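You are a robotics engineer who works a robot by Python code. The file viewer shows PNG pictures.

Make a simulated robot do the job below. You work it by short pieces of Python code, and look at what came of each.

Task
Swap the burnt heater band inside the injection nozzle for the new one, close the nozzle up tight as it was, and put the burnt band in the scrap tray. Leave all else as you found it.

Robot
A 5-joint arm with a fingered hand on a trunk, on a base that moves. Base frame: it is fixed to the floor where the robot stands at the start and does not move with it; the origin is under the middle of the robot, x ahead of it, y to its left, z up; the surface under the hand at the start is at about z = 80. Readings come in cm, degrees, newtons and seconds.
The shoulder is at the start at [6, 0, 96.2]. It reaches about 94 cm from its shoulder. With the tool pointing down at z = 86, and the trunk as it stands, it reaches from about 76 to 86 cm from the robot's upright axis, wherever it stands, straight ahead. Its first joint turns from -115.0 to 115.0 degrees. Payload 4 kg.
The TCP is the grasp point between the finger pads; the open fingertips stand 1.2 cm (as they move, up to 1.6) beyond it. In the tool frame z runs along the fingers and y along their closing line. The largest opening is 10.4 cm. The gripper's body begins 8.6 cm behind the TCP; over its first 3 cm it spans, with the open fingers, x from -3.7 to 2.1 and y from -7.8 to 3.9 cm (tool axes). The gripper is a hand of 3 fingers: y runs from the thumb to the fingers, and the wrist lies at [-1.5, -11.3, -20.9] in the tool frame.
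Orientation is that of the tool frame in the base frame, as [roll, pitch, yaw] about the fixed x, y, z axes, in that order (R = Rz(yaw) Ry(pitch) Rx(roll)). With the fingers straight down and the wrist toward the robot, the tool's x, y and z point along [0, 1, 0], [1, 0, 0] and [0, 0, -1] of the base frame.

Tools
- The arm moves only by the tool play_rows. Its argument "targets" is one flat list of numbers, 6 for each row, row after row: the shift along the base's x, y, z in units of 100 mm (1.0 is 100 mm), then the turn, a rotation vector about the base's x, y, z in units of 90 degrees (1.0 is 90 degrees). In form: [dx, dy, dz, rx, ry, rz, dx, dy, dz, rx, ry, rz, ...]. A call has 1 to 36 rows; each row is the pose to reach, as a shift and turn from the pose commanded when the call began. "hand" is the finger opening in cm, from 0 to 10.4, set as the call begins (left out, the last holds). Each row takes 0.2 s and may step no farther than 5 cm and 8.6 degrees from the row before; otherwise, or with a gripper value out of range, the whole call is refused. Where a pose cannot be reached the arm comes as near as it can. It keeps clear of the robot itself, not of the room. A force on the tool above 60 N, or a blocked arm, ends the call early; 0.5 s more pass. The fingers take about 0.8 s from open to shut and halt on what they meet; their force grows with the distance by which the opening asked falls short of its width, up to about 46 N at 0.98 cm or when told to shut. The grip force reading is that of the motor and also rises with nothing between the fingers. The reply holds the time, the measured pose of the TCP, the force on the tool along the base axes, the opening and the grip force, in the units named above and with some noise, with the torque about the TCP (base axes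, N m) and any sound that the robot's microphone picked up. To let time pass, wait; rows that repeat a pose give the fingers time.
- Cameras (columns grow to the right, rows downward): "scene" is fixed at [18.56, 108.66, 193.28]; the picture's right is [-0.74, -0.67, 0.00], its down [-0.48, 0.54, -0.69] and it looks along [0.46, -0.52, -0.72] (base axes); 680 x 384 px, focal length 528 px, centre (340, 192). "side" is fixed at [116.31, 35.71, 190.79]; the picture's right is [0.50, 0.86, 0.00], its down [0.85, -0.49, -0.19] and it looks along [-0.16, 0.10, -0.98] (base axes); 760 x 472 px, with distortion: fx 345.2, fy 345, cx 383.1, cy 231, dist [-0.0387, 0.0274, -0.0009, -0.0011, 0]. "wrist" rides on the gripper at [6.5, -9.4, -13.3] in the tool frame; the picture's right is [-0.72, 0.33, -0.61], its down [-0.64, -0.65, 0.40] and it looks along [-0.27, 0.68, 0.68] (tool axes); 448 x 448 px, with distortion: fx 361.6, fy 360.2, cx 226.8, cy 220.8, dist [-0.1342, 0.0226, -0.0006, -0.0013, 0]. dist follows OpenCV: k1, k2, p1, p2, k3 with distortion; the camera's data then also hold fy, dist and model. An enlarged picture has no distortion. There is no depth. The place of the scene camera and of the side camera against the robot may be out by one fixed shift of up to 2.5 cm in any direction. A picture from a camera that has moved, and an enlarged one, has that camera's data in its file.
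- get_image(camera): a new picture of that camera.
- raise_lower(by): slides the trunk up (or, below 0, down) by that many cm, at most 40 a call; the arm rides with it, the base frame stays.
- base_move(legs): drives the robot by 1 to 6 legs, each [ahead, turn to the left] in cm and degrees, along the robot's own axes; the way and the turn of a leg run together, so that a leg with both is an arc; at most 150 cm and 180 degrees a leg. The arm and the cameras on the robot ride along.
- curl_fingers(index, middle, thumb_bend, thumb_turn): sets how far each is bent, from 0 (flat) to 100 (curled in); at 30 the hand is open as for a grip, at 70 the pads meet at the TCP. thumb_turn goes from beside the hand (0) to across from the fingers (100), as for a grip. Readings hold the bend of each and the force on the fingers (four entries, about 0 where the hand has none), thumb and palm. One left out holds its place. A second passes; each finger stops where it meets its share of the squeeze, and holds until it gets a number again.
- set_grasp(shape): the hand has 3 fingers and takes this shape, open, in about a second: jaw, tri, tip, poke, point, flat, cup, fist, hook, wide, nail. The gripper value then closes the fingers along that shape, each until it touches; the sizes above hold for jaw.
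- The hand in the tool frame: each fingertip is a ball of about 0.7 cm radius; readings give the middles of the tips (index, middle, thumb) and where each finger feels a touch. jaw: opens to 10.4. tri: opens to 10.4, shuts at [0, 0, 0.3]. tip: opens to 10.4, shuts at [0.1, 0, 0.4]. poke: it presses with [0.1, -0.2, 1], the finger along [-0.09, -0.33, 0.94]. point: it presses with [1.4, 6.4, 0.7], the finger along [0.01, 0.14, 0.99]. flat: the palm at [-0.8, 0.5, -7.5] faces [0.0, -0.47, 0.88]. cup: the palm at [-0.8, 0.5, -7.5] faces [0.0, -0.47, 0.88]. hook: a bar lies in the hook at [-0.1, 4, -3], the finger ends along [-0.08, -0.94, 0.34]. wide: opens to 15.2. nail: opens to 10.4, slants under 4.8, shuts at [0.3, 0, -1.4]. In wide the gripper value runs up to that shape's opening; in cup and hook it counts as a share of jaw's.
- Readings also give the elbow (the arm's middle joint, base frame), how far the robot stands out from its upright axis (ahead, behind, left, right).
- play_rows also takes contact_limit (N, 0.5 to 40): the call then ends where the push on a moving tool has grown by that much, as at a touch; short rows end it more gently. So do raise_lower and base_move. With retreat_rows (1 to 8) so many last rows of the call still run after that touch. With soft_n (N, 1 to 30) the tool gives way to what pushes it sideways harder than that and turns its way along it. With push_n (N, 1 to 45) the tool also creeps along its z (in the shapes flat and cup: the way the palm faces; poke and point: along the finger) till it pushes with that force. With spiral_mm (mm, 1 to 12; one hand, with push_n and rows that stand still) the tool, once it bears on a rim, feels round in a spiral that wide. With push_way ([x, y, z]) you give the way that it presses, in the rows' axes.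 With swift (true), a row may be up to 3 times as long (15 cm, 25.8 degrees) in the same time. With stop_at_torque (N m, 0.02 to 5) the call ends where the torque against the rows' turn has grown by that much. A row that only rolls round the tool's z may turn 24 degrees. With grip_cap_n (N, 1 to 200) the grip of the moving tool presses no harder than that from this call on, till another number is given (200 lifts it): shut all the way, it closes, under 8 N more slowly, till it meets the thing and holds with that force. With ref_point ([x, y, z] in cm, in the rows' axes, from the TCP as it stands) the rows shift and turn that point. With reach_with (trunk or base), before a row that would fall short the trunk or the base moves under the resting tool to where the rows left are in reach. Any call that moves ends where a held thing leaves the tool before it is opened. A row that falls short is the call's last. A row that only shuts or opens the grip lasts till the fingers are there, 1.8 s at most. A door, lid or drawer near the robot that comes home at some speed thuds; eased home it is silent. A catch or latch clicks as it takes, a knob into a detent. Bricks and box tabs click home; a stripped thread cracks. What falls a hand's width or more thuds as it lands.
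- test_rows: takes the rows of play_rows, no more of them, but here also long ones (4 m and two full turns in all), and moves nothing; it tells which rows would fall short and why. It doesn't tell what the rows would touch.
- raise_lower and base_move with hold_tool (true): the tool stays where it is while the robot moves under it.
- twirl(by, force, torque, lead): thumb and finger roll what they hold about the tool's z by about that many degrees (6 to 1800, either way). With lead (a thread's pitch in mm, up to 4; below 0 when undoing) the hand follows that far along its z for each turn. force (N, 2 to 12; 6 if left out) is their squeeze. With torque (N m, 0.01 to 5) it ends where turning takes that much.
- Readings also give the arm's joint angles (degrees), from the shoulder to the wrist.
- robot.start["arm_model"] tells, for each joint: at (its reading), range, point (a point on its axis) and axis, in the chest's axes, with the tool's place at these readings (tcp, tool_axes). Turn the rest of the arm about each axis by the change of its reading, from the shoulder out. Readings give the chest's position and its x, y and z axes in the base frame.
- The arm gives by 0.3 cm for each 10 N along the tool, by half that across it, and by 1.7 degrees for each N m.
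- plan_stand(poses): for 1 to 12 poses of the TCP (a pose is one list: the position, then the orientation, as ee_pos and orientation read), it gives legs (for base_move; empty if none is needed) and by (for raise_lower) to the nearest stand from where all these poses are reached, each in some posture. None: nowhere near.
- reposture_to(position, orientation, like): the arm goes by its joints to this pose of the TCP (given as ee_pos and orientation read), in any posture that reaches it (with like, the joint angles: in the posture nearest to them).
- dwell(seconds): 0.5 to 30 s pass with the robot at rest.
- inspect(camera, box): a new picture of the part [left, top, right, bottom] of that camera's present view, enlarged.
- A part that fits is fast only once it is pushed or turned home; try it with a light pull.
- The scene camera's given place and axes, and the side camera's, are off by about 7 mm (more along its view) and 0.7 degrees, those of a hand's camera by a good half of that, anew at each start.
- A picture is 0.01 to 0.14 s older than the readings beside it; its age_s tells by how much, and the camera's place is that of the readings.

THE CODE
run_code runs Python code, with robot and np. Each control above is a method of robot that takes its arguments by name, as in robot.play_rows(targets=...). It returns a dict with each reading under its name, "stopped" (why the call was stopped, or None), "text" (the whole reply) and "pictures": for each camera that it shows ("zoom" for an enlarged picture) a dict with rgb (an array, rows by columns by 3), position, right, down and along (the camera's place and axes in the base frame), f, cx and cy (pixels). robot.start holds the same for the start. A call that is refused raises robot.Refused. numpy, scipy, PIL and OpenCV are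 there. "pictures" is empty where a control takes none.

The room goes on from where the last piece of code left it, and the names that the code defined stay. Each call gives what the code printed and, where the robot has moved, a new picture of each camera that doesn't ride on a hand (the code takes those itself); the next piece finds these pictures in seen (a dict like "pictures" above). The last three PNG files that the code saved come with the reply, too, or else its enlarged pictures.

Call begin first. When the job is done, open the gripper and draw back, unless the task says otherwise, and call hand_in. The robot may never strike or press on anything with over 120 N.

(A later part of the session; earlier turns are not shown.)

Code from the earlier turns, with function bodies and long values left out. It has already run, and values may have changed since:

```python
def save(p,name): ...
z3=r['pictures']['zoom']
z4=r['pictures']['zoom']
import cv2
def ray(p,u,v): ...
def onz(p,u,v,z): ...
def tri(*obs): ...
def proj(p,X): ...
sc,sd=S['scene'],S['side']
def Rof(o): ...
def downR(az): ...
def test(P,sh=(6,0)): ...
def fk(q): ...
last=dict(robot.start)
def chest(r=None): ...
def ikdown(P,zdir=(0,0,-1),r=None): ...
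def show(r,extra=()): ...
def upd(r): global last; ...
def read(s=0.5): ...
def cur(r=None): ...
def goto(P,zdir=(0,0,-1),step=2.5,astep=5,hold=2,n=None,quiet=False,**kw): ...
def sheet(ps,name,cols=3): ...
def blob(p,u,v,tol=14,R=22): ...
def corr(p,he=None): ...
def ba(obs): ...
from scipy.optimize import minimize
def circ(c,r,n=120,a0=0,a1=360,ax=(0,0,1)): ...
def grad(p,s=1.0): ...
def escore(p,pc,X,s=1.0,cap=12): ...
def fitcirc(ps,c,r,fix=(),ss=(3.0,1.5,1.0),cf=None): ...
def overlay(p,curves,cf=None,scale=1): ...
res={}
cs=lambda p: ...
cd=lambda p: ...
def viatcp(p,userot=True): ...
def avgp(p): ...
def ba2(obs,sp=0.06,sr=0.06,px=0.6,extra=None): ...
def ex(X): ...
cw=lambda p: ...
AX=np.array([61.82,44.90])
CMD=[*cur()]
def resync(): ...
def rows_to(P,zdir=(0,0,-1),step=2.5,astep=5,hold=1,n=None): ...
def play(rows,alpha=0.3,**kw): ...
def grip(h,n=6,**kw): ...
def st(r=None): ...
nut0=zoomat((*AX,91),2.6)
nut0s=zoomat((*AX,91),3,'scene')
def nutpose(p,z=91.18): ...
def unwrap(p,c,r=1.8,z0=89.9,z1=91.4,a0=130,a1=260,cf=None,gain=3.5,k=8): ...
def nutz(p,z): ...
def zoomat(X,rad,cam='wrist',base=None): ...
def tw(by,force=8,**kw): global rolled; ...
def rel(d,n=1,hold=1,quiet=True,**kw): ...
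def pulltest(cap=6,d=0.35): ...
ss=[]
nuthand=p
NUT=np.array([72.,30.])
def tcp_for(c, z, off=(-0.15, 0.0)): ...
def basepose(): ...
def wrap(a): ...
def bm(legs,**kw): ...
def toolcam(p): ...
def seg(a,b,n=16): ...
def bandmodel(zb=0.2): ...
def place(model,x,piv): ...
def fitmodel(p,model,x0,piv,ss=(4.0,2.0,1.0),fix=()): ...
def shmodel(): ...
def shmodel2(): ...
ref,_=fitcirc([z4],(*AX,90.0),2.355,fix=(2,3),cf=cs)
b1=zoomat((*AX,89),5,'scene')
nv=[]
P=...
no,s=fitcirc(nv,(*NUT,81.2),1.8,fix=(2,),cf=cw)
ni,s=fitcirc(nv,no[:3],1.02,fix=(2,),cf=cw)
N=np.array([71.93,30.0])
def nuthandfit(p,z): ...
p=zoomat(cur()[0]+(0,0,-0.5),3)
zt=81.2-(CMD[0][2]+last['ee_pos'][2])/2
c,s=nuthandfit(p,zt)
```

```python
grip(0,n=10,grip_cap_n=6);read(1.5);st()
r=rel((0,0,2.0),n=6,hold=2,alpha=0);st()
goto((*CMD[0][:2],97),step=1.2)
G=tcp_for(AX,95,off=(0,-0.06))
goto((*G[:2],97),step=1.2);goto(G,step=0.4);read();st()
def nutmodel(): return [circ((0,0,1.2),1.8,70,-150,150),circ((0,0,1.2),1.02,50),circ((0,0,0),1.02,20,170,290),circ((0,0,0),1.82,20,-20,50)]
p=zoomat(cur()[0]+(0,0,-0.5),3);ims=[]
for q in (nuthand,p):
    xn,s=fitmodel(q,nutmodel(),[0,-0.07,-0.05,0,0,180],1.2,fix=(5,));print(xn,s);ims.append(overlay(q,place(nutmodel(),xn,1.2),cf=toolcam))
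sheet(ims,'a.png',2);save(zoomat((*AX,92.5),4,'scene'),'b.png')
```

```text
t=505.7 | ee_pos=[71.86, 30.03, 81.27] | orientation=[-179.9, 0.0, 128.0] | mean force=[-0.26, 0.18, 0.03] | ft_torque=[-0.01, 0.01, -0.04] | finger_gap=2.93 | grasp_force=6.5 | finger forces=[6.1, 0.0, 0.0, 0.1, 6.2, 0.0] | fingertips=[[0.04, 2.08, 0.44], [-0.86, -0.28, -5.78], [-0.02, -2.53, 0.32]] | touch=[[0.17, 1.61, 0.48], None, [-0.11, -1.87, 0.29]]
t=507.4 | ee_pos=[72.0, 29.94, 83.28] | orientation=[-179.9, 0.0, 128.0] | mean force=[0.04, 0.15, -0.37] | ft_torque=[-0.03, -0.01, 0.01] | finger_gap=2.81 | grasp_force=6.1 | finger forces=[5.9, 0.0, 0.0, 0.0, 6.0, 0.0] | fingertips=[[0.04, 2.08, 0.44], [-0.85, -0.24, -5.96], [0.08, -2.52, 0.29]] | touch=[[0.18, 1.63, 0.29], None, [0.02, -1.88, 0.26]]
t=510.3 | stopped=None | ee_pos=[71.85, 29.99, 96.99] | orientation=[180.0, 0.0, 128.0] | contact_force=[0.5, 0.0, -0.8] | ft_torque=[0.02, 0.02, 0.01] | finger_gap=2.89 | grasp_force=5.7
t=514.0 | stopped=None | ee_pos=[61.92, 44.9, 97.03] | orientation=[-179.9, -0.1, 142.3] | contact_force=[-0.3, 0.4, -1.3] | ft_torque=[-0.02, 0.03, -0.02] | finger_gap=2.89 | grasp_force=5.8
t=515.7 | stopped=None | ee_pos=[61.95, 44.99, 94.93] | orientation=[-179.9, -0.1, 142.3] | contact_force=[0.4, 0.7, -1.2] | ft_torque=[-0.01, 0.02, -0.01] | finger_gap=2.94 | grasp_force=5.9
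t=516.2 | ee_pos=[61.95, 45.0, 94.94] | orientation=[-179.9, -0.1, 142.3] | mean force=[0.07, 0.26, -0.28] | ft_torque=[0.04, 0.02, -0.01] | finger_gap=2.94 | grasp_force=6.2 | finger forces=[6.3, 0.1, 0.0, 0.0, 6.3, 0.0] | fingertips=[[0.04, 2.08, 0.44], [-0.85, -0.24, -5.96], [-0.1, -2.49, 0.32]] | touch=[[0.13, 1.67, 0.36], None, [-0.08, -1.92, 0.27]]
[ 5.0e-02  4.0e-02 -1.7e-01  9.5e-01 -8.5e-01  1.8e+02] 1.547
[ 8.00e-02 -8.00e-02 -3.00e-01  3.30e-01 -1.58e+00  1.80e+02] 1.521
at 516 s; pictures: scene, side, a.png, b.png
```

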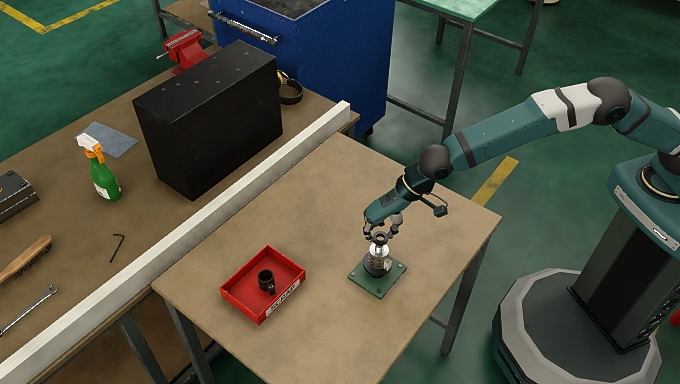

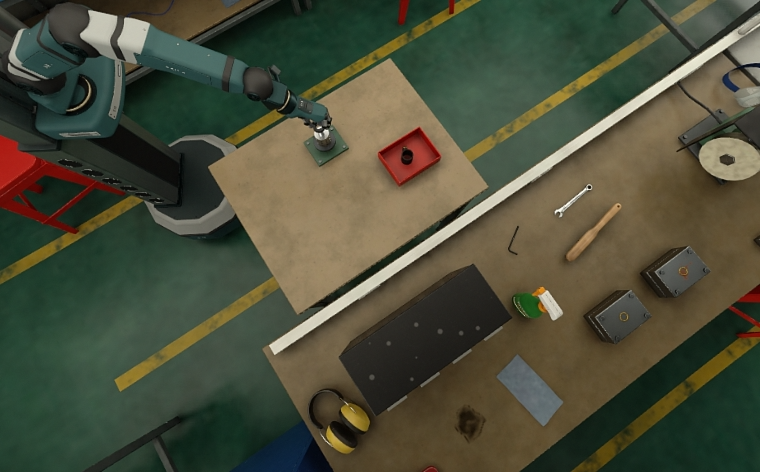

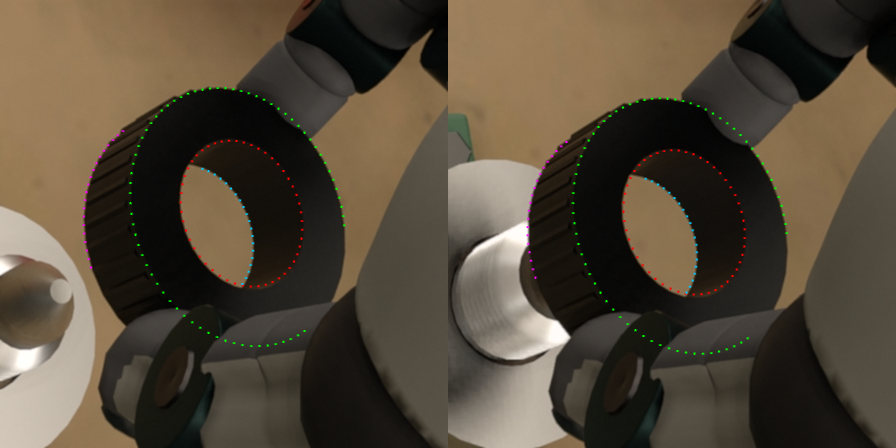

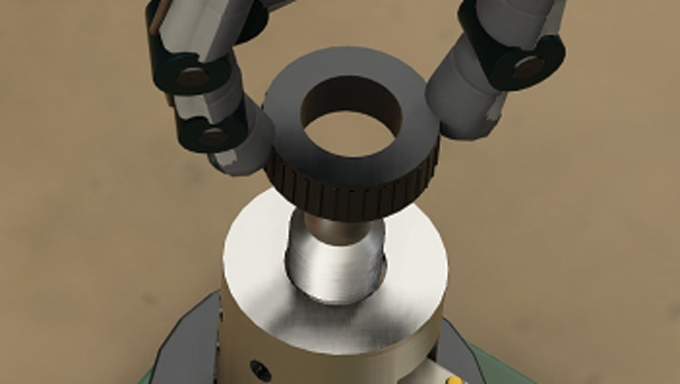

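```python
G=tcp_for(AX,92.9,off=(0,-0.16))
r=goto(G,step=0.25,contact_limit=3);read();st()
sa=zoomat((*AX,90.8),3,'scene')
r=goto((*G[:2],91.3),step=0.06,hold=0,contact_limit=3,alpha=0);read();st()
sb=zoomat((*AX,90.8),3,'scene');p=zoomat((*AX,91.3),2.6)
def nutscene(p,z): 
    x,s=fitcirc([p],(61.84,44.82,z),1.8,fix=(2,3),cf=cs);return x,s
print(nutscene(ss[1],91.7),nutscene(sb,91.7))
sheet([sa,sb,ss[1],p],'a.png',2)
```

```text
t=518.6 | stopped=None | ee_pos=[61.95, 44.99, 92.8] | orientation=[-179.9, -0.1, 142.3] | contact_force=[-0.9, 0.2, -1.6] | ft_torque=[-0.01, 0.03, -0.01] | finger_gap=2.84 | grasp_force=5.9
t=519.1 | ee_pos=[61.95, 44.99, 92.79] | orientation=[-179.9, -0.1, 142.3] | mean force=[-0.05, 0.2, -0.98] | ft_torque=[-0.01, -0.01, 0.0] | finger_gap=2.84 | grasp_force=6.5 | finger forces=[6.1, 0.0, 0.1, 0.0, 6.1, 0.0] | fingertips=[[0.04, 2.08, 0.44], [-0.85, -0.24, -5.96], [0.02, -2.55, 0.28]] | touch=[[0.13, 1.59, 0.41], None, [-0.14, -1.88, 0.28]]
t=524.2 | stopped=stopped in row 23: the force on the tool changed by as much as was asked; the commanded pose now lies on the row's line, as far along as the tool got | ee_pos=[61.98, 45.11, 91.9] | orientation=[-179.9, -0.1, 142.3] | contact_force=[0.6, 0.1, 1.4] | ft_torque=[-0.03, 0.01, 0.0] | finger_gap=3.01 | grasp_force=6.5
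t=524.7 | ee_pos=[61.98, 45.11, 91.9] | orientation=[-179.9, -0.1, 142.3] | mean force=[-0.1, -0.2, 0.83] | ft_torque=[-0.03, -0.01, -0.01] | finger_gap=3.01 | grasp_force=6.1 | finger forces=[6.2, 0.0, 0.0, 0.1, 6.4, 0.0] | fingertips=[[0.04, 2.08, 0.44], [-0.85, -0.24, -5.96], [0.02, -2.55, 0.28]] | touch=[[0.08, 1.61, 0.38], None, [-0.04, -1.9, 0.32]]
(array([61.819, 44.845, 91.7  ,  1.8  ]), np.float64(1.361)) (array([61.858, 44.781, 91.7  ,  1.8  ]), np.float64(1.254))
at 525 s; pictures: scene, side, a.png
```

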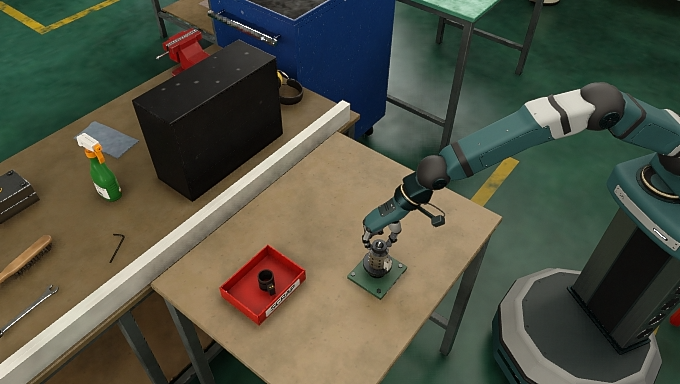

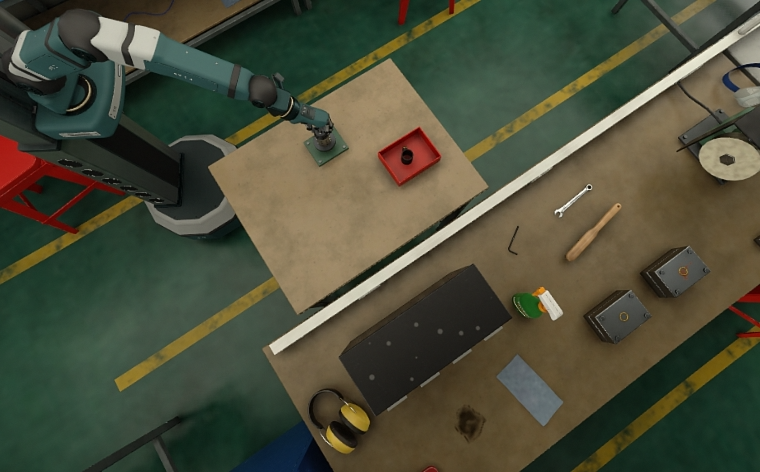

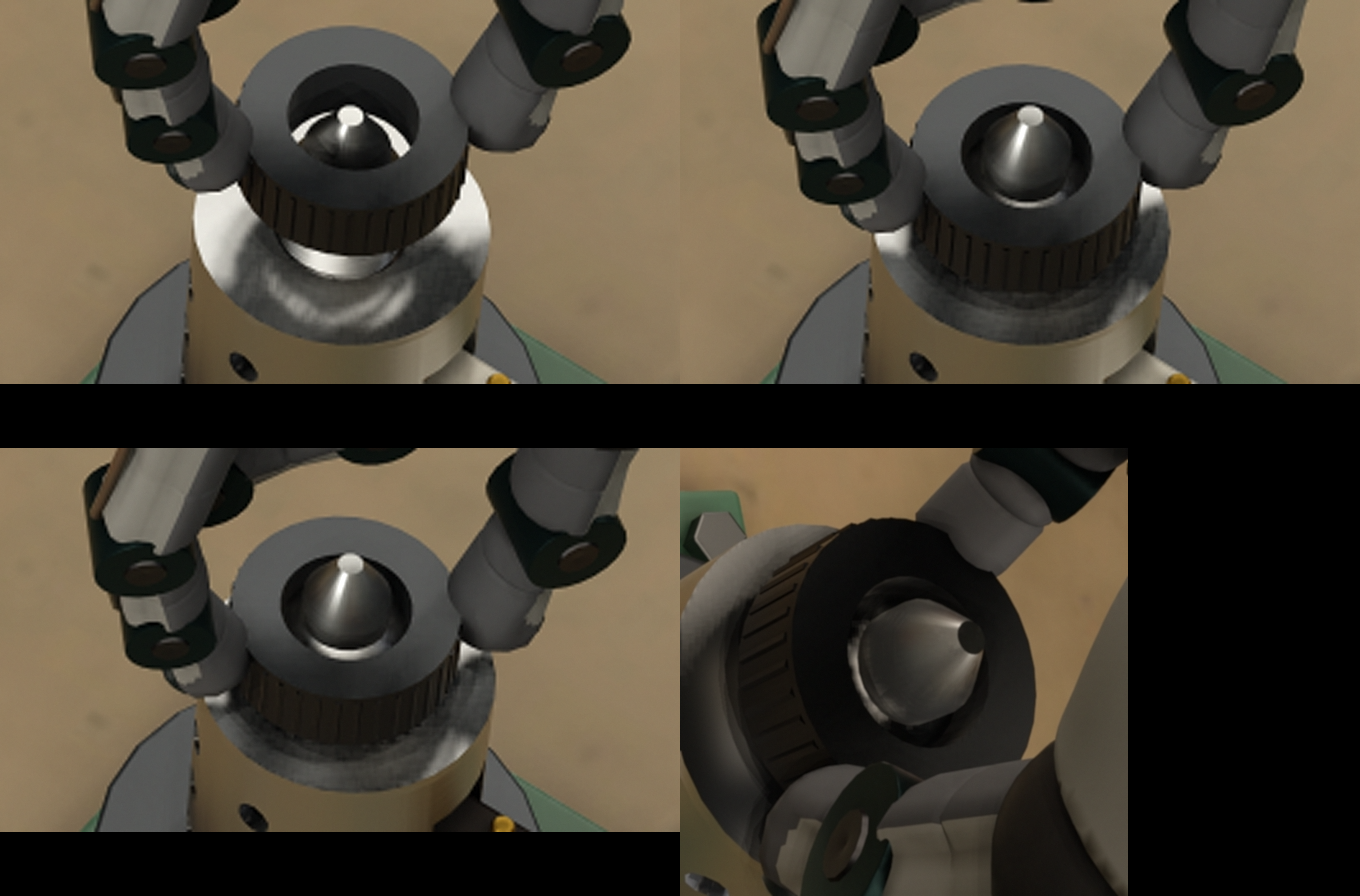

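```python
def nuth(p,z,c=(61.825,44.838)):
    pc=cs(p);zs=np.arange(z-0.25,z+0.25,0.005)
    sc_=[escore(p,pc,circ((*c,q),1.8,80,-120,10),1.5)+escore(p,pc,circ((*c,q),1.8,80,80,180),1.5)+escore(p,pc,circ((*c,q),1.02,80),1.5) for q in zs]
    return round(zs[int(np.argmax(sc_))],3)
print('orig',nuth(z4,91.2),nuth(nut0s,91.2),'2 turns',nuth(ss[0],91.6),'2.5',nuth(ss[1],91.7),'now',nuth(sb,91.8))
rolled=0
play([np.zeros(6)],grip_cap_n=200,hand=3.0) if False else None
r=tw(90,force=6)
s_=zoomat((*AX,90.8),3,'scene');print(nuth(s_,91.75))
goto((61.83,44.92,91.62),n=2,quiet=True)
r=tw(180,force=7)
s2_=zoomat((*AX,90.8),3,'scene');print(nuth(s2_,91.7))
sheet([s_,s2_],'a.png',2)
```

```text
orig 91.22 91.22 2 turns 91.59 2.5 91.695 now 91.785
rolled 90.0 total 90.0 strokes 4 | None [61.98, 45.12, 91.88] 3.26 []
91.73
rolled 181.0 total 271.0 strokes 6 | None [61.72, 44.78, 91.63] 3.49 []
91.635
at 550 s; pictures: scene, side, a.png
```

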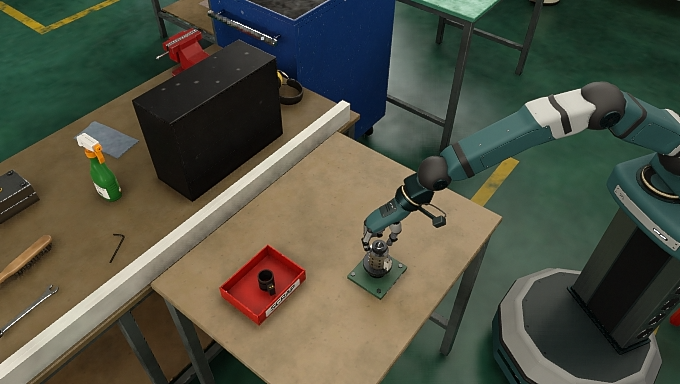

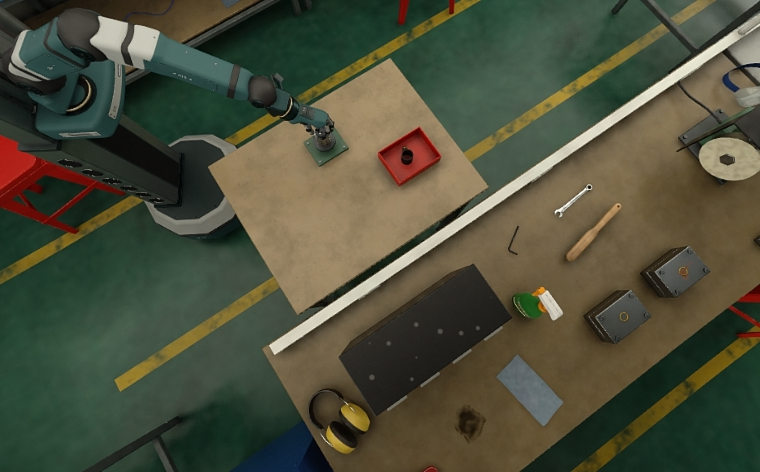

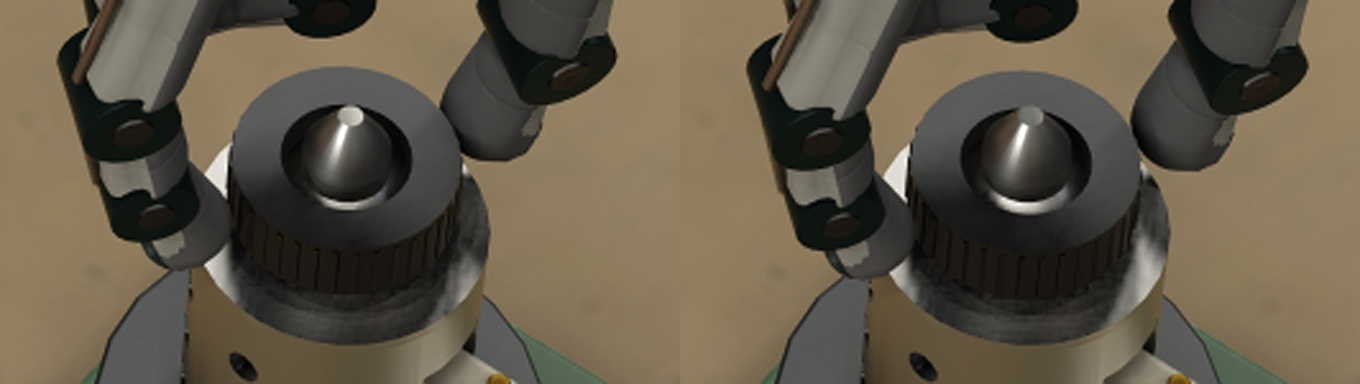

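```python
h=91.635;ims=[]
for by in (220,220,200):
    goto((61.84,44.93,max(91.15,h-0.13)),n=2,quiet=True)
    r=tw(by,force=7)
    s_=zoomat((*AX,90.8),3,'scene');h=nuth(s_,h-0.1);print('nut top',h);ims.append(s_)
sheet(ims+[nut0s],'a.png',2)
```

```text
rolled 218.0 total 489.0 strokes 7 | None [62.0, 44.96, 91.63] 3.27 []
nut top 91.505
rolled 220.0 total 709.0 strokes 7 | None [61.64, 44.97, 91.2] 3.51 []
nut top 91.37
rolled 201.0 total 910.0 strokes 7 | None [61.91, 44.97, 91.45] 3.56 []
nut top 91.255
at 603 s; pictures: scene, side, a.png
```

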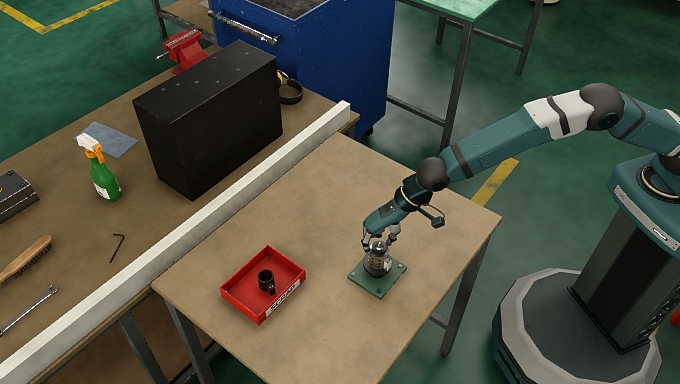

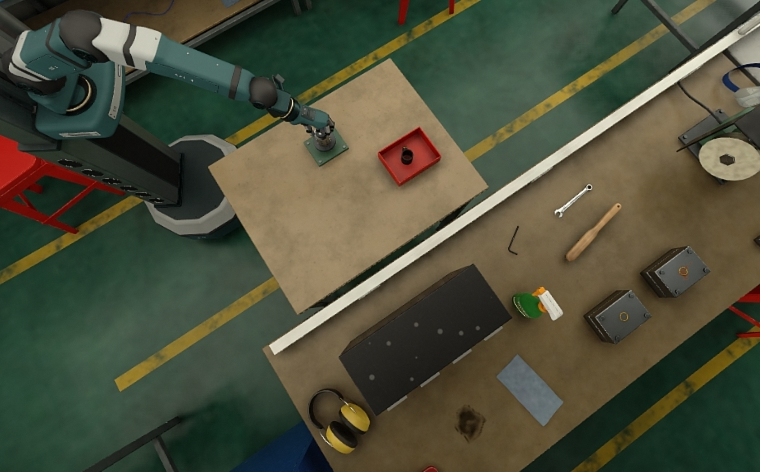

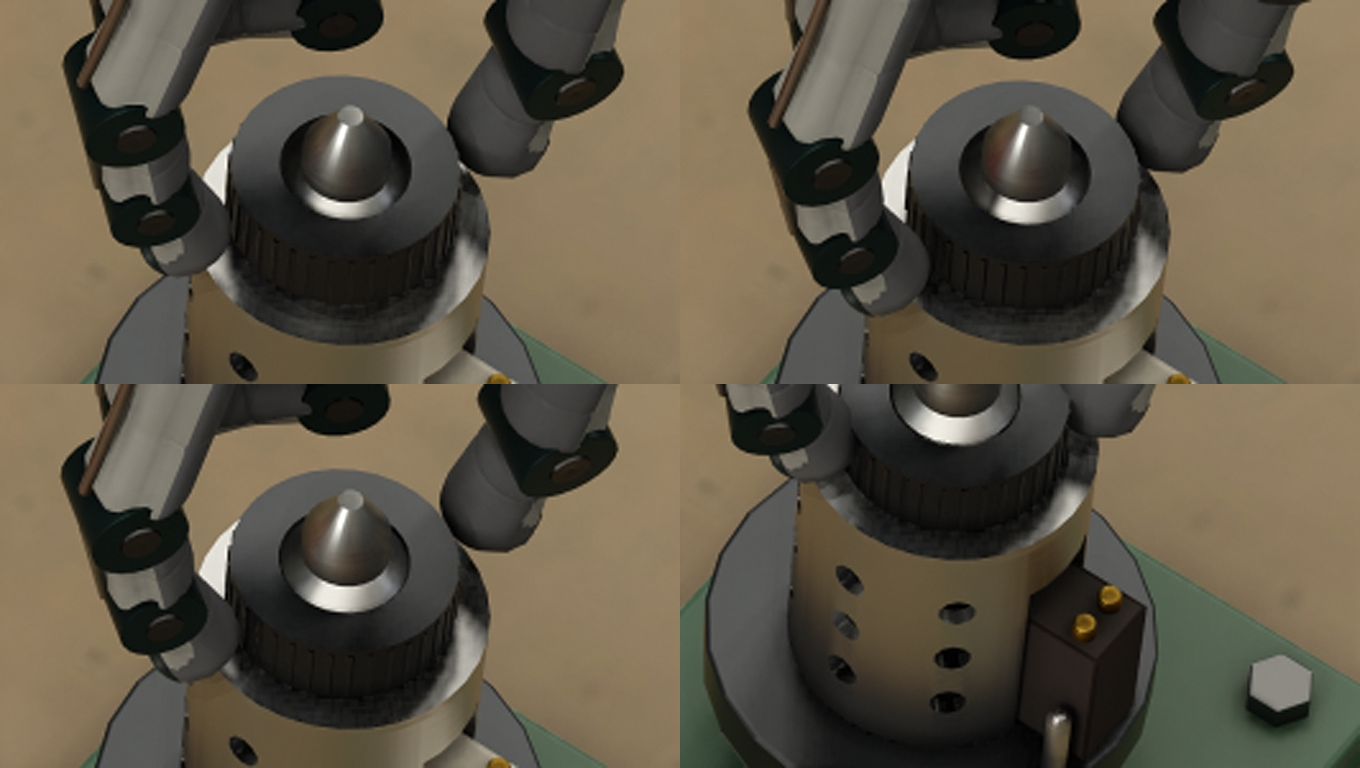

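```python
grip(4.4,n=4,grip_cap_n=200)
goto((61.82,44.93,91.17),n=2,quiet=True);read()
p=zoomat((*AX,91),2.6);print('hand frame',nuthandfit(p,0.05),last['ee_pos'])
grip(0,n=6,grip_cap_n=5);read(1);st()
grip(4.2,n=4,grip_cap_n=200)
ims=[unwrap(nut0,nutpose(nut0)),unwrap(p,nutpose(p))]
for k in range(3):
    r=tw(35,force=8)
    p=zoomat((*AX,91),2.6);ims.append(unwrap(p,nutpose(p)))
    s_=zoomat((*AX,90.8),3,'scene');h=nuth(s_,91.25);print('nut top',h)
sheet(ims,'a.png',1);print(r['text'])
```

```text
hand frame (array([0.053, 0.104]), np.float64(2.95)) [61.83, 44.83, 91.0]
t=608.5 | ee_pos=[61.83, 44.87, 91.02] | orientation=[179.6, 0.0, 142.2] | mean force=[0.86, 1.24, 0.63] | ft_torque=[0.03, -0.03, 0.02] | finger_gap=3.25 | grasp_force=3.0 | finger forces=[6.5, 0.0, 0.0, 0.0, 3.4, 0.0] | fingertips=[[0.01, 2.29, 0.4], [-0.8, -0.4, -5.39], [0.07, -2.44, 0.27]] | touch=[[0.01, 1.92, 0.6], None, [-0.01, -1.91, 0.42]]
rolled 35.0 total 945.0 strokes 3 | None [61.81, 44.83, 90.99] 3.47 []
nut top 91.235
rolled 33.0 total 978.0 strokes 2 | None [61.81, 44.82, 91.01] 3.38 []
nut top 91.225
rolled 36.0 total 1014.0 strokes 3 | None [61.81, 44.82, 91.0] 3.41 []
nut top 91.21
t: 636.0
ee_pos: [61.81, 44.82, 91.0]
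orientation: [179.7, 0.0, 142.2]
contact_force: [-0.5, 0.5, -0.1]
mean force: [-0.11, -1.82, 1.15]
ft_torque: [-0.01, 0.04, 0.01]
finger_gap: 3.41
grasp_force: 0.0
shape: tip
bend: [55.0, 95.0, 60.0, 100.0]
finger forces: [0.0, 0.0, 0.0, 0.0, 0.3, 0.0]
fingertips: [[0.71, 2.72, 0.43], [-0.86, -0.37, -5.2], [-0.79, -2.45, 0.34]]
touch: [-, -, [-0.67, -2.18, 1.0]]
joint angles: [10.9, 53.7, 0.0, 66.1, 0.0, 23.0, 0.0]
elbow: [36.14, 9.24, 126.15]
trunk travel left (down, up): [-60.5, 38.5]
robot x, y, heading: [15.12, -19.55, 63.1]
stands out: [83.8, 28.6, 32.6, 32.6]
chest position: [15.05, -19.52, 109.2]
chest axes: [[0.4523, 0.8918, -0.0001], [-0.8918, 0.4523, 0.0], [0.0, 0.0001, 1.0]]
fingers rolled: 36.0
strokes: 3
at 636 s; pictures: scene, side, a.png
```

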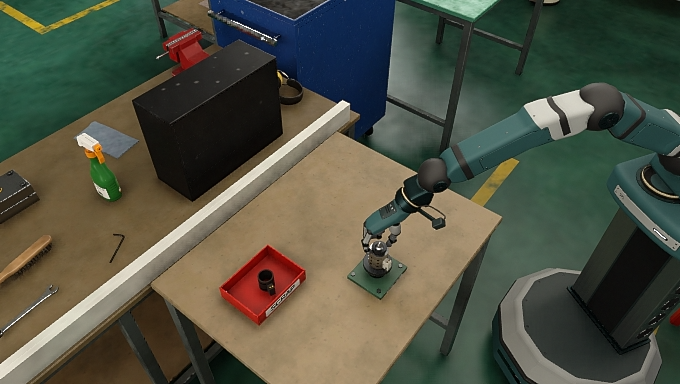

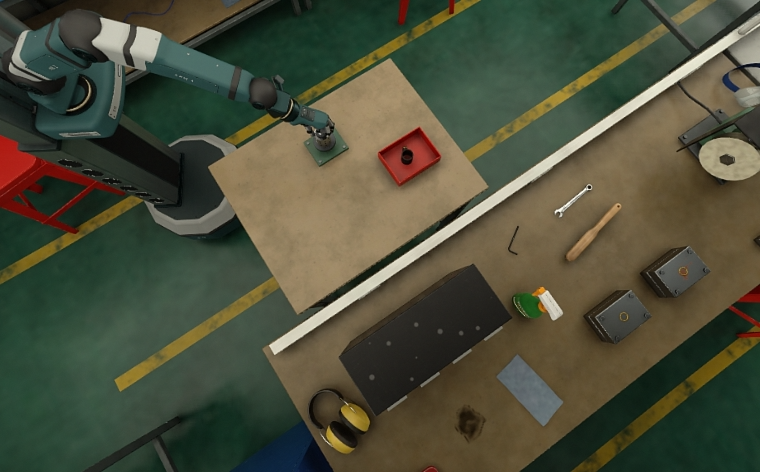

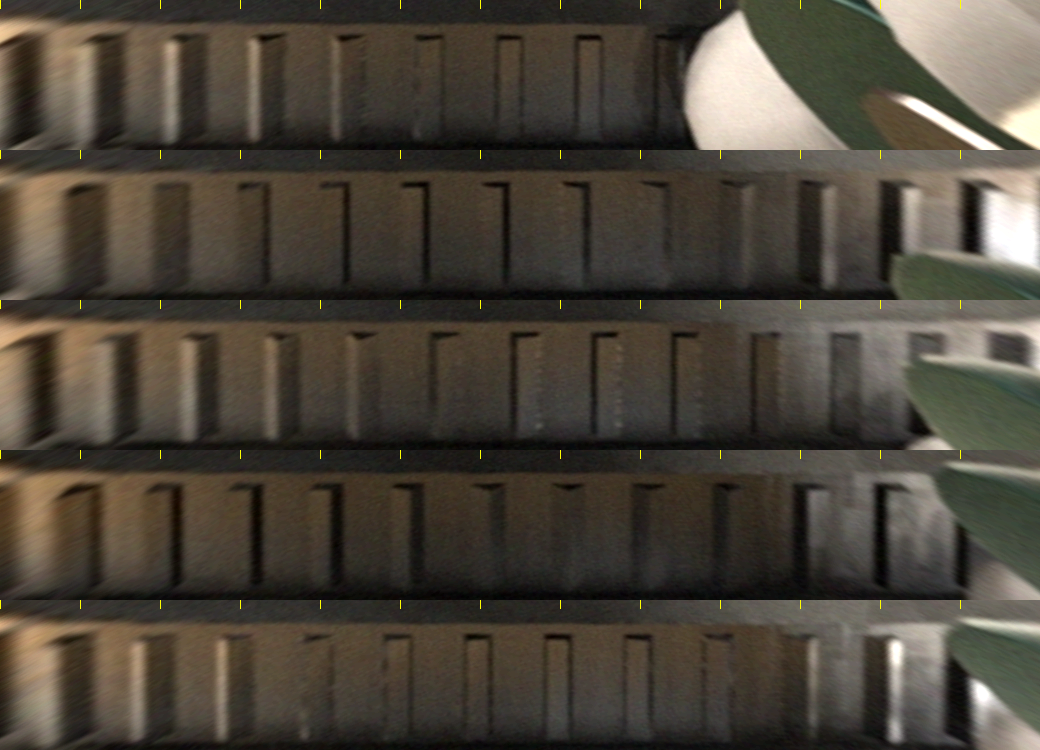

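```python
grip(4.4,n=4)
rel((0.04,0.06,0.13),n=2,alpha=0);read();st()
p=zoomat((*AX,91),2.6);print('hand frame',nuthandfit(p,0.05),last['ee_pos'])
ims=[unwrap(p,nutpose(p))]
for k in range(3):
    r=tw(24,force=8)
    p=zoomat((*AX,91),2.6);ims.append(unwrap(p,nutpose(p)))
    s_=zoomat((*AX,90.8),3,'scene');h=nuth(s_,91.25);print('nut top',h,r.get('mean force'))
    if r['stopped']: break
sheet(ims,'a.png',1);print(r['text'])
```

```text
t=638.4 | ee_pos=[61.95, 44.92, 91.15] | orientation=[-179.7, 0.1, 142.2] | mean force=[0.01, 0.0, -0.17] | ft_torque=[-0.01, 0.02, 0.01] | finger_gap=4.38 | grasp_force=0.1 | finger forces=[0.1, 0.0, 0.0, 0.0, 0.1, 0.0] | fingertips=[[-0.04, 2.76, 0.4], [-0.94, -0.34, -4.75], [-0.05, -2.97, 0.25]]
hand frame (array([-0.046, -0.089]), np.float64(3.29)) [61.95, 44.92, 91.15]
rolled 23.0 total 1037.0 strokes 2 | None [61.96, 44.91, 91.15] 3.33 []
nut top 91.2 [0.26, 0.64, 0.07]
rolled 25.0 total 1062.0 strokes 3 | None [61.93, 44.9, 91.16] 3.21 []
nut top 91.2 [-0.24, -0.34, 0.04]
rolled 17.0 total 1079.0 strokes 2 | it turns too hard, or the strokes slip, at about 0.32 N m [61.94, 44.9, 91.17] 3.48 ['stopped: it turns too hard, or the strokes slip, at about 0.32 N m']
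nut top 91.195 [-0.13, -0.28, 0.05]
t: 661.8
ee_pos: [61.94, 44.9, 91.17]
orientation: [-179.7, 0.1, 142.2]
contact_force: [0.7, 0.2, -0.6]
mean force: [-0.13, -0.28, 0.05]
ft_torque: [0.01, 0.0, 0.03]
finger_gap: 3.48
grasp_force: 0.1
shape: tip
bend: [56.0, 95.0, 59.0, 100.0]
finger forces: [0.1, 0.1, 0.0, 0.0, 0.0, 0.1]
fingertips: [[0.65, 2.64, 0.39], [-0.85, -0.46, -4.99], [-0.54, -2.55, 0.42]]
joint angles: [11.0, 53.9, 0.0, 65.1, 0.0, 24.2, 0.0]
elbow: [36.01, 9.44, 126.07]
trunk travel left (down, up): [-60.5, 38.5]
robot x, y, heading: [15.12, -19.55, 63.1]
stands out: [83.8, 28.6, 32.6, 32.6]
chest position: [15.05, -19.52, 109.2]
chest axes: [[0.4525, 0.8918, -0.0001], [-0.8918, 0.4525, 0.0], [0.0, 0.0001, 1.0]]
fingers rolled: 17.0
strokes: 2
stopped: it turns too hard, or the strokes slip, at about 0.32 N m
at 662 s; pictures: scene, side, a.png
```

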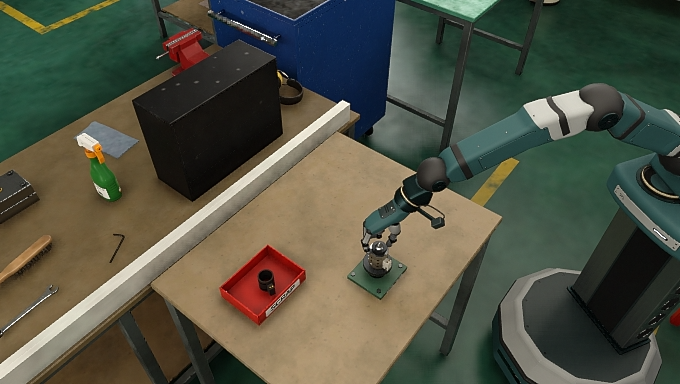

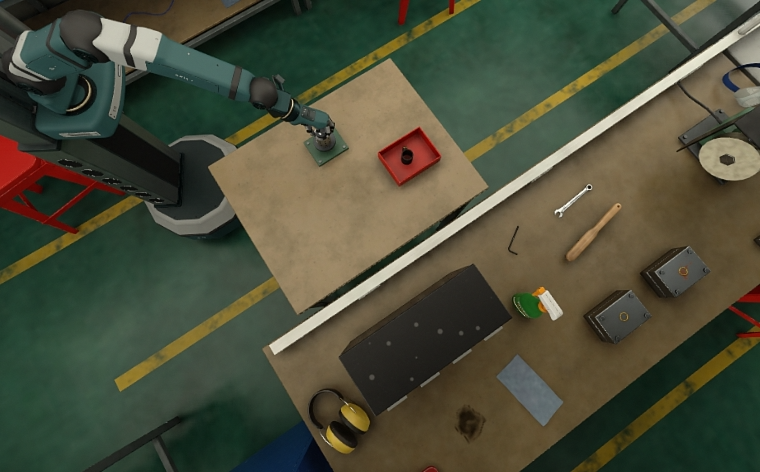

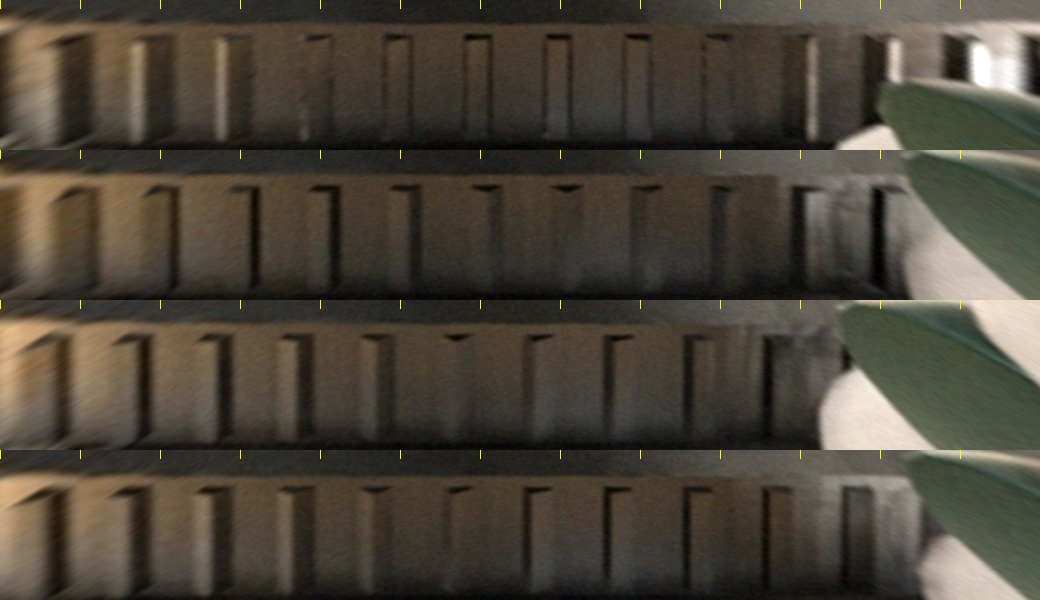

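```python
grip(6.0,n=5)
goto((*CMD[0][:2],99),step=0.8)
goto((56,37,102),step=2);read()
f1=robot.inspect(camera='scene',box=[355,235,403,285])['pictures']['zoom']
print('nut top now',nuth(f1,91.2),'at start',nuth(z4,91.2))
f2=robot.inspect(camera='side',box=[290,110,360,175])['pictures']['zoom']
def crop(p,b,k=3): return cv2.resize(np.asarray(p['rgb'])[b[1]:b[3],b[0]:b[2]],None,fx=k,fy=k,interpolation=cv2.INTER_CUBIC)
A=crop(z4,(250,30,440,190));B=crop(f1,(250,30,440,190))
D=np.clip(128+2*(B.astype(int)-A.astype(int)),0,255).astype(np.uint8)
sheet([A,B,D],'a.png',3);sheet([z4,f1],'b.png',2)
g=lambda p:np.asarray(p['rgb']).astype(float).mean(2)
for nm,(x0,x1,y0,y1) in dict(nut_back=(330,352,38,50),nut_front=(330,352,126,142),bolt=(498,512,214,226)).items():
    out=[]
    for p in (z4,f1):
        pr=g(p)[y0:y1,x0:x1].mean(1);d=np.abs(np.diff(pr))**2;out.append(round(y0+(d*np.arange(len(d))).sum()/d.sum(),2))
    print(nm,out)
```

```text
t=665.8 | stopped=None | ee_pos=[61.94, 44.87, 99.01] | orientation=[179.8, 0.0, 142.0] | contact_force=[0.0, 0.3, -0.3] | ft_torque=[-0.02, -0.01, 0.02] | finger_gap=5.97 | grasp_force=0.1
t=667.5 | stopped=None | ee_pos=[55.79, 36.98, 101.97] | orientation=[179.7, 0.1, 142.2] | contact_force=[0.2, -0.2, 0.3] | ft_torque=[0.01, 0.02, 0.02] | finger_gap=5.97 | grasp_force=0.1
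nut top now 91.215 at start 91.22
nut_back [np.float64(43.13), np.float64(43.19)]
nut_front [np.float64(133.72), np.float64(133.76)]
bolt [np.float64(220.06), np.float64(220.04)]
at 668 s; pictures: scene, side, a.png, b.png
```

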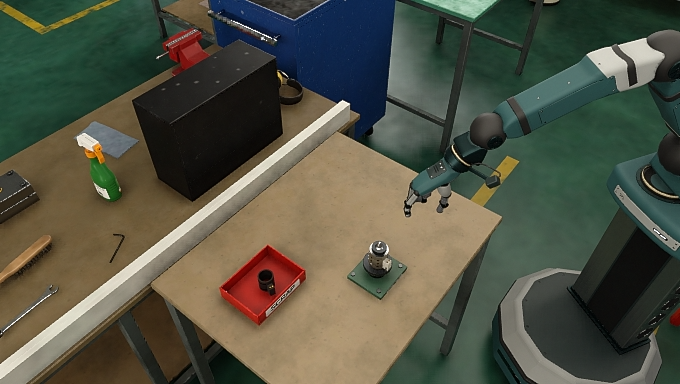

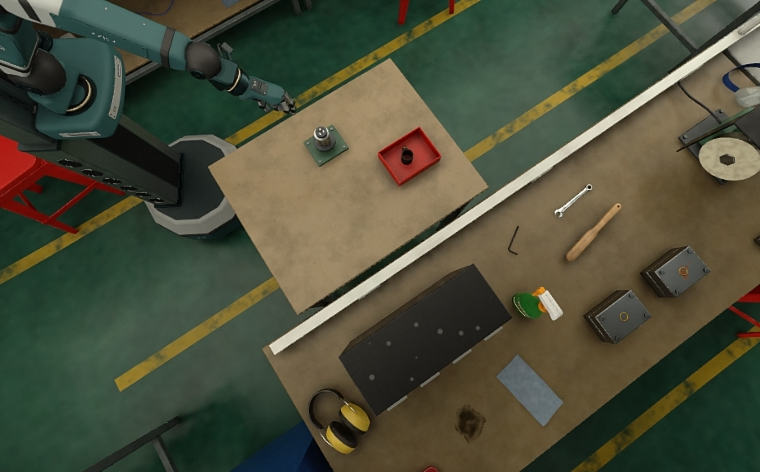

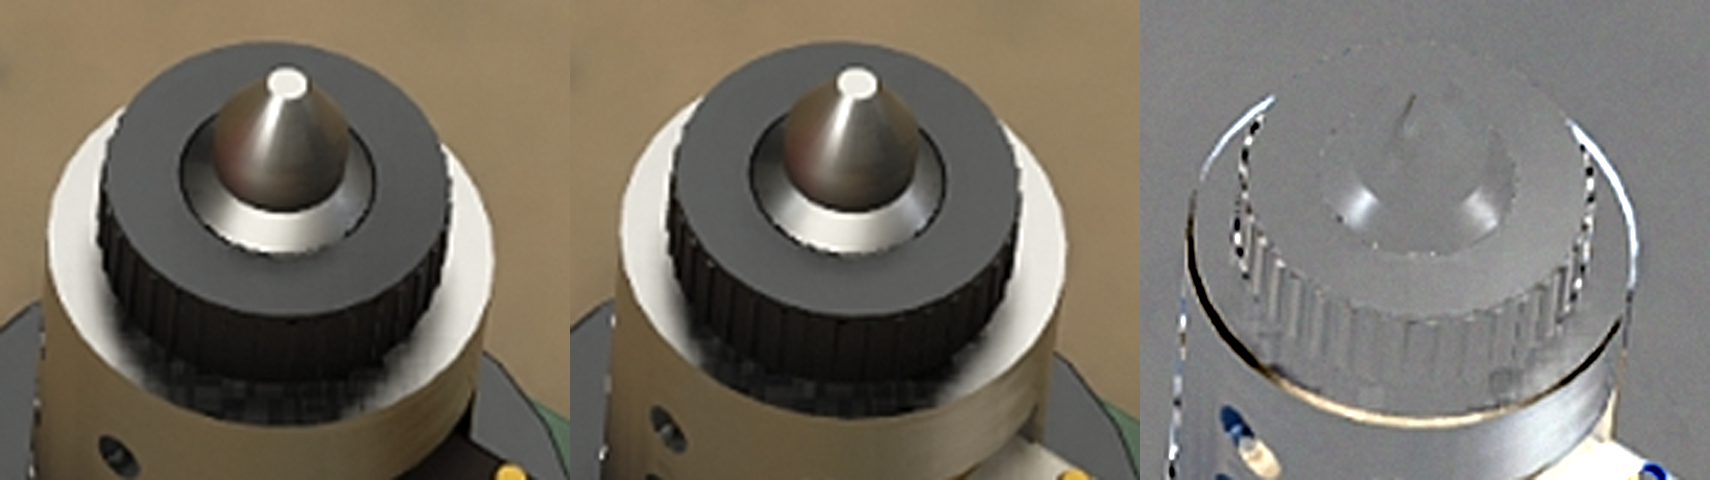

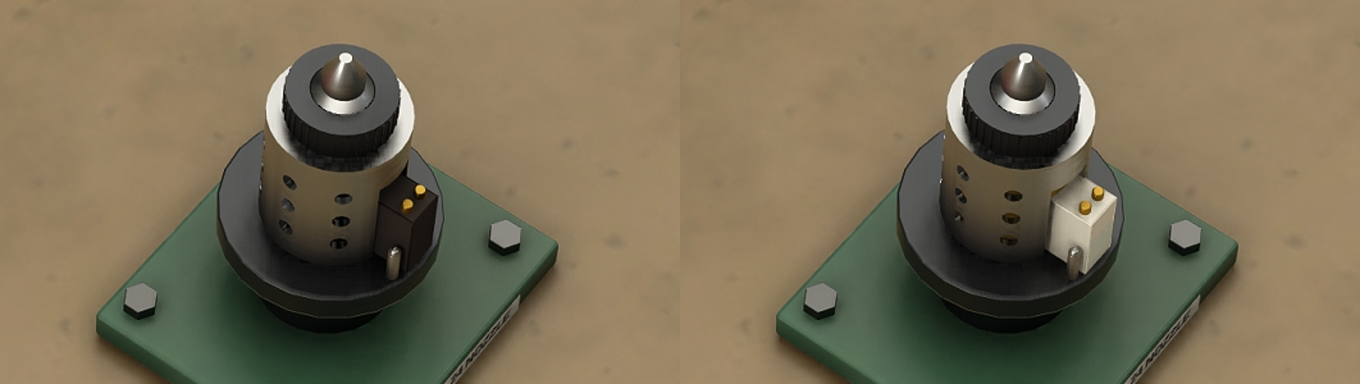

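```python
fv=[]
for P,zd in [((54,42,100),(0,0,-1)),((56,38,100),(0.35,0.3,-1)),((60,36,100),(0.35,-0.1,-1)),((53,46,99),(0.4,0.3,-1))]:
    goto(P,zd,hand=9);read();fv.append(zoomat((61.2,44.9,88),5))
sr,_=fitcirc(fv,(61.9,44.8,90.0),2.355,fix=(3,),cf=cw);nr,_=fitcirc(fv,(*AX,91.18),1.8,fix=(3,),cf=cw);print('shroud',sr,'nut',nr,'at start',res['shroud'],res['nut'])
sheet(fv,'a.png',2)
print('side',fitcirc([f2],(*AX,90.0),2.355,fix=(2,3),cf=cd),fitcirc([z3],(*AX,90.0),2.355,fix=(2,3),cf=cd))
print('scene',fitcirc([f1],(*AX,90.0),2.355,fix=(2,3),cf=cs),ref)
```

```text
t=669.3 | stopped=None | ee_pos=[53.9, 42.02, 100.06] | orientation=[-179.8, 0.0, 145.8] | contact_force=[0.0, -0.4, 0.0] | ft_torque=[-0.02, -0.01, -0.02] | finger_gap=9.03 | grasp_force=0.1
t=671.5 | stopped=None | ee_pos=[56.03, 37.96, 99.99] | orientation=[156.2, 7.3, 146.9] | contact_force=[0.7, 0.0, -0.3] | ft_torque=[0.01, -0.03, 0.0] | finger_gap=9.03 | grasp_force=0.0
t=673.7 | stopped=None | ee_pos=[59.94, 35.9, 100.11] | orientation=[179.7, 20.0, 164.7] | contact_force=[0.3, 0.2, 0.4] | ft_torque=[-0.02, 0.0, 0.02] | finger_gap=9.03 | grasp_force=0.0
t=675.9 | stopped=None | ee_pos=[53.18, 45.97, 98.96] | orientation=[157.6, 14.5, 157.7] | contact_force=[-0.3, -0.2, -0.6] | ft_torque=[0.0, 0.01, -0.01] | finger_gap=9.03 | grasp_force=0.0
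shroud [61.834 44.762 90.025  2.355] nut [61.785 44.852 91.199  1.8  ] at start [61.803 44.894 90.004  2.355] [61.787 44.888 91.173  1.801]
side (array([61.716, 44.808, 90.   ,  2.355]), np.float64(2.427)) (array([61.665, 44.908, 90.   ,  2.355]), np.float64(2.525))
scene (array([61.873, 44.727, 90.   ,  2.355]), np.float64(2.159)) [61.83  44.83  90.     2.355]
at 676 s; pictures: scene, side, a.png
```

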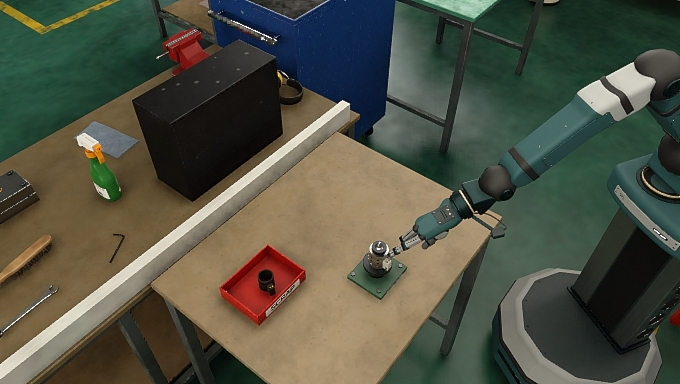

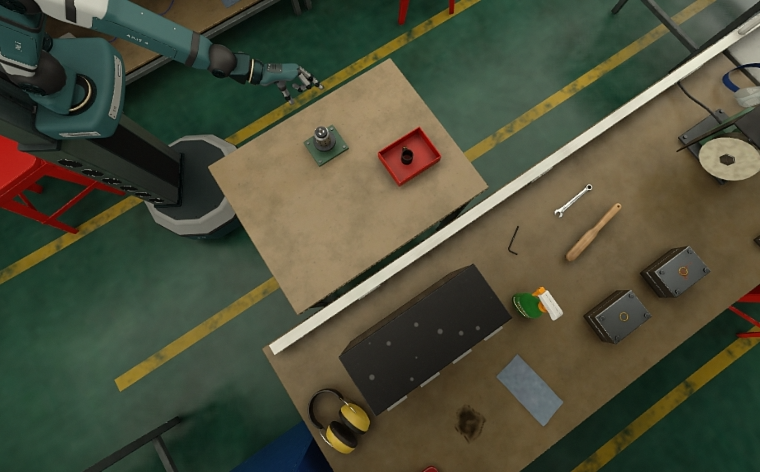

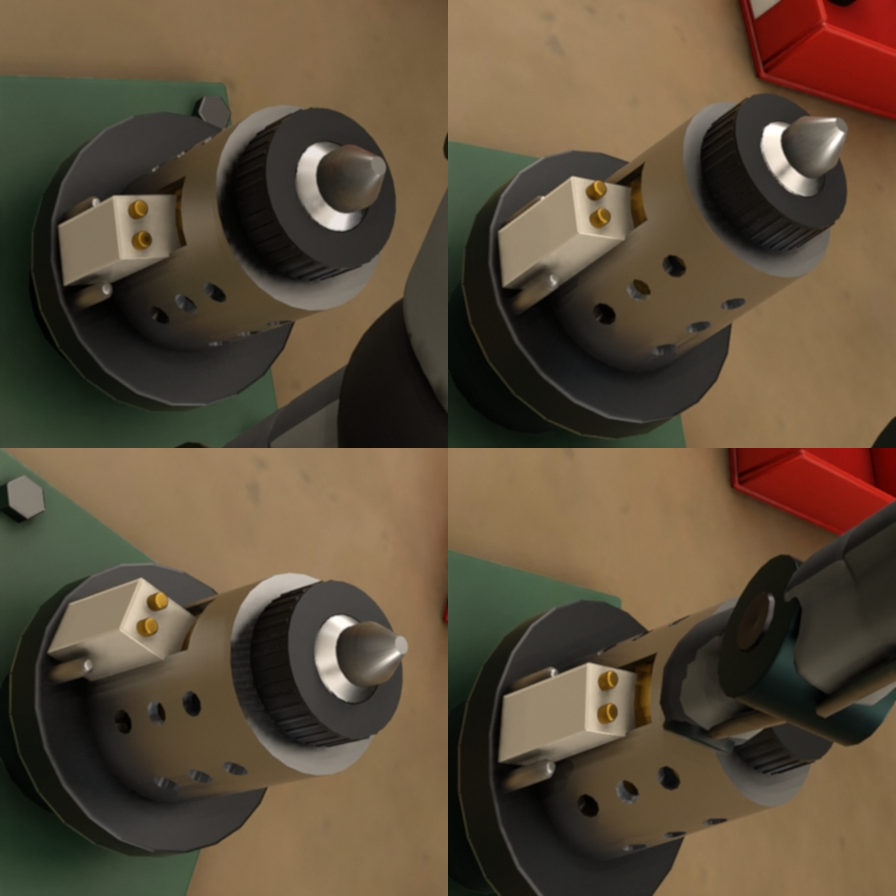

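```python
goto((48,34,108),step=2)
r=upd(robot.set_grasp(shape='jaw'))
goto((42,24,112),step=2,hand=10.4);read(2);st()
e1=robot.get_image(camera='scene')['pictures']['scene'];e2=robot.get_image(camera='side')['pictures']['side']
df=lambda a,b:np.clip(128+2*(np.asarray(a['rgb']).astype(int)-np.asarray(b['rgb']).astype(int)),0,255).astype(np.uint8)
sheet([df(e1,sc),df(e2,sd)],'a.png',2)
save(robot.inspect(camera='scene',box=[205,200,425,330])['pictures']['zoom'],'b.png')
```

```text
t=678.7 | stopped=None | ee_pos=[48.0, 33.99, 108.1] | orientation=[-179.7, 0.0, 146.3] | contact_force=[-0.6, -0.4, 0.6] | ft_torque=[0.0, -0.01, 0.01] | finger_gap=9.03 | grasp_force=0.1
t=681.8 | stopped=None | ee_pos=[42.04, 24.02, 111.93] | orientation=[-180.0, -0.1, 145.7] | contact_force=[0.4, 0.4, 0.3] | ft_torque=[0.0, -0.01, -0.01] | finger_gap=9.87 | grasp_force=0.1
t=683.8 | ee_pos=[42.03, 24.03, 111.93] | orientation=[-180.0, -0.1, 145.7] | mean force=[-0.08, 0.06, -0.03] | ft_torque=[-0.01, -0.01, -0.01] | finger_gap=9.87 | grasp_force=0.1 | finger forces=[0.0, 0.0, 0.0, 0.1, 0.1, 0.1] | fingertips=[[0.59, 5.9, 0.32], [-1.11, 5.91, 0.4], [-0.06, -5.87, 0.18]]
at 684 s; pictures: scene, side, a.png, b.png
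```

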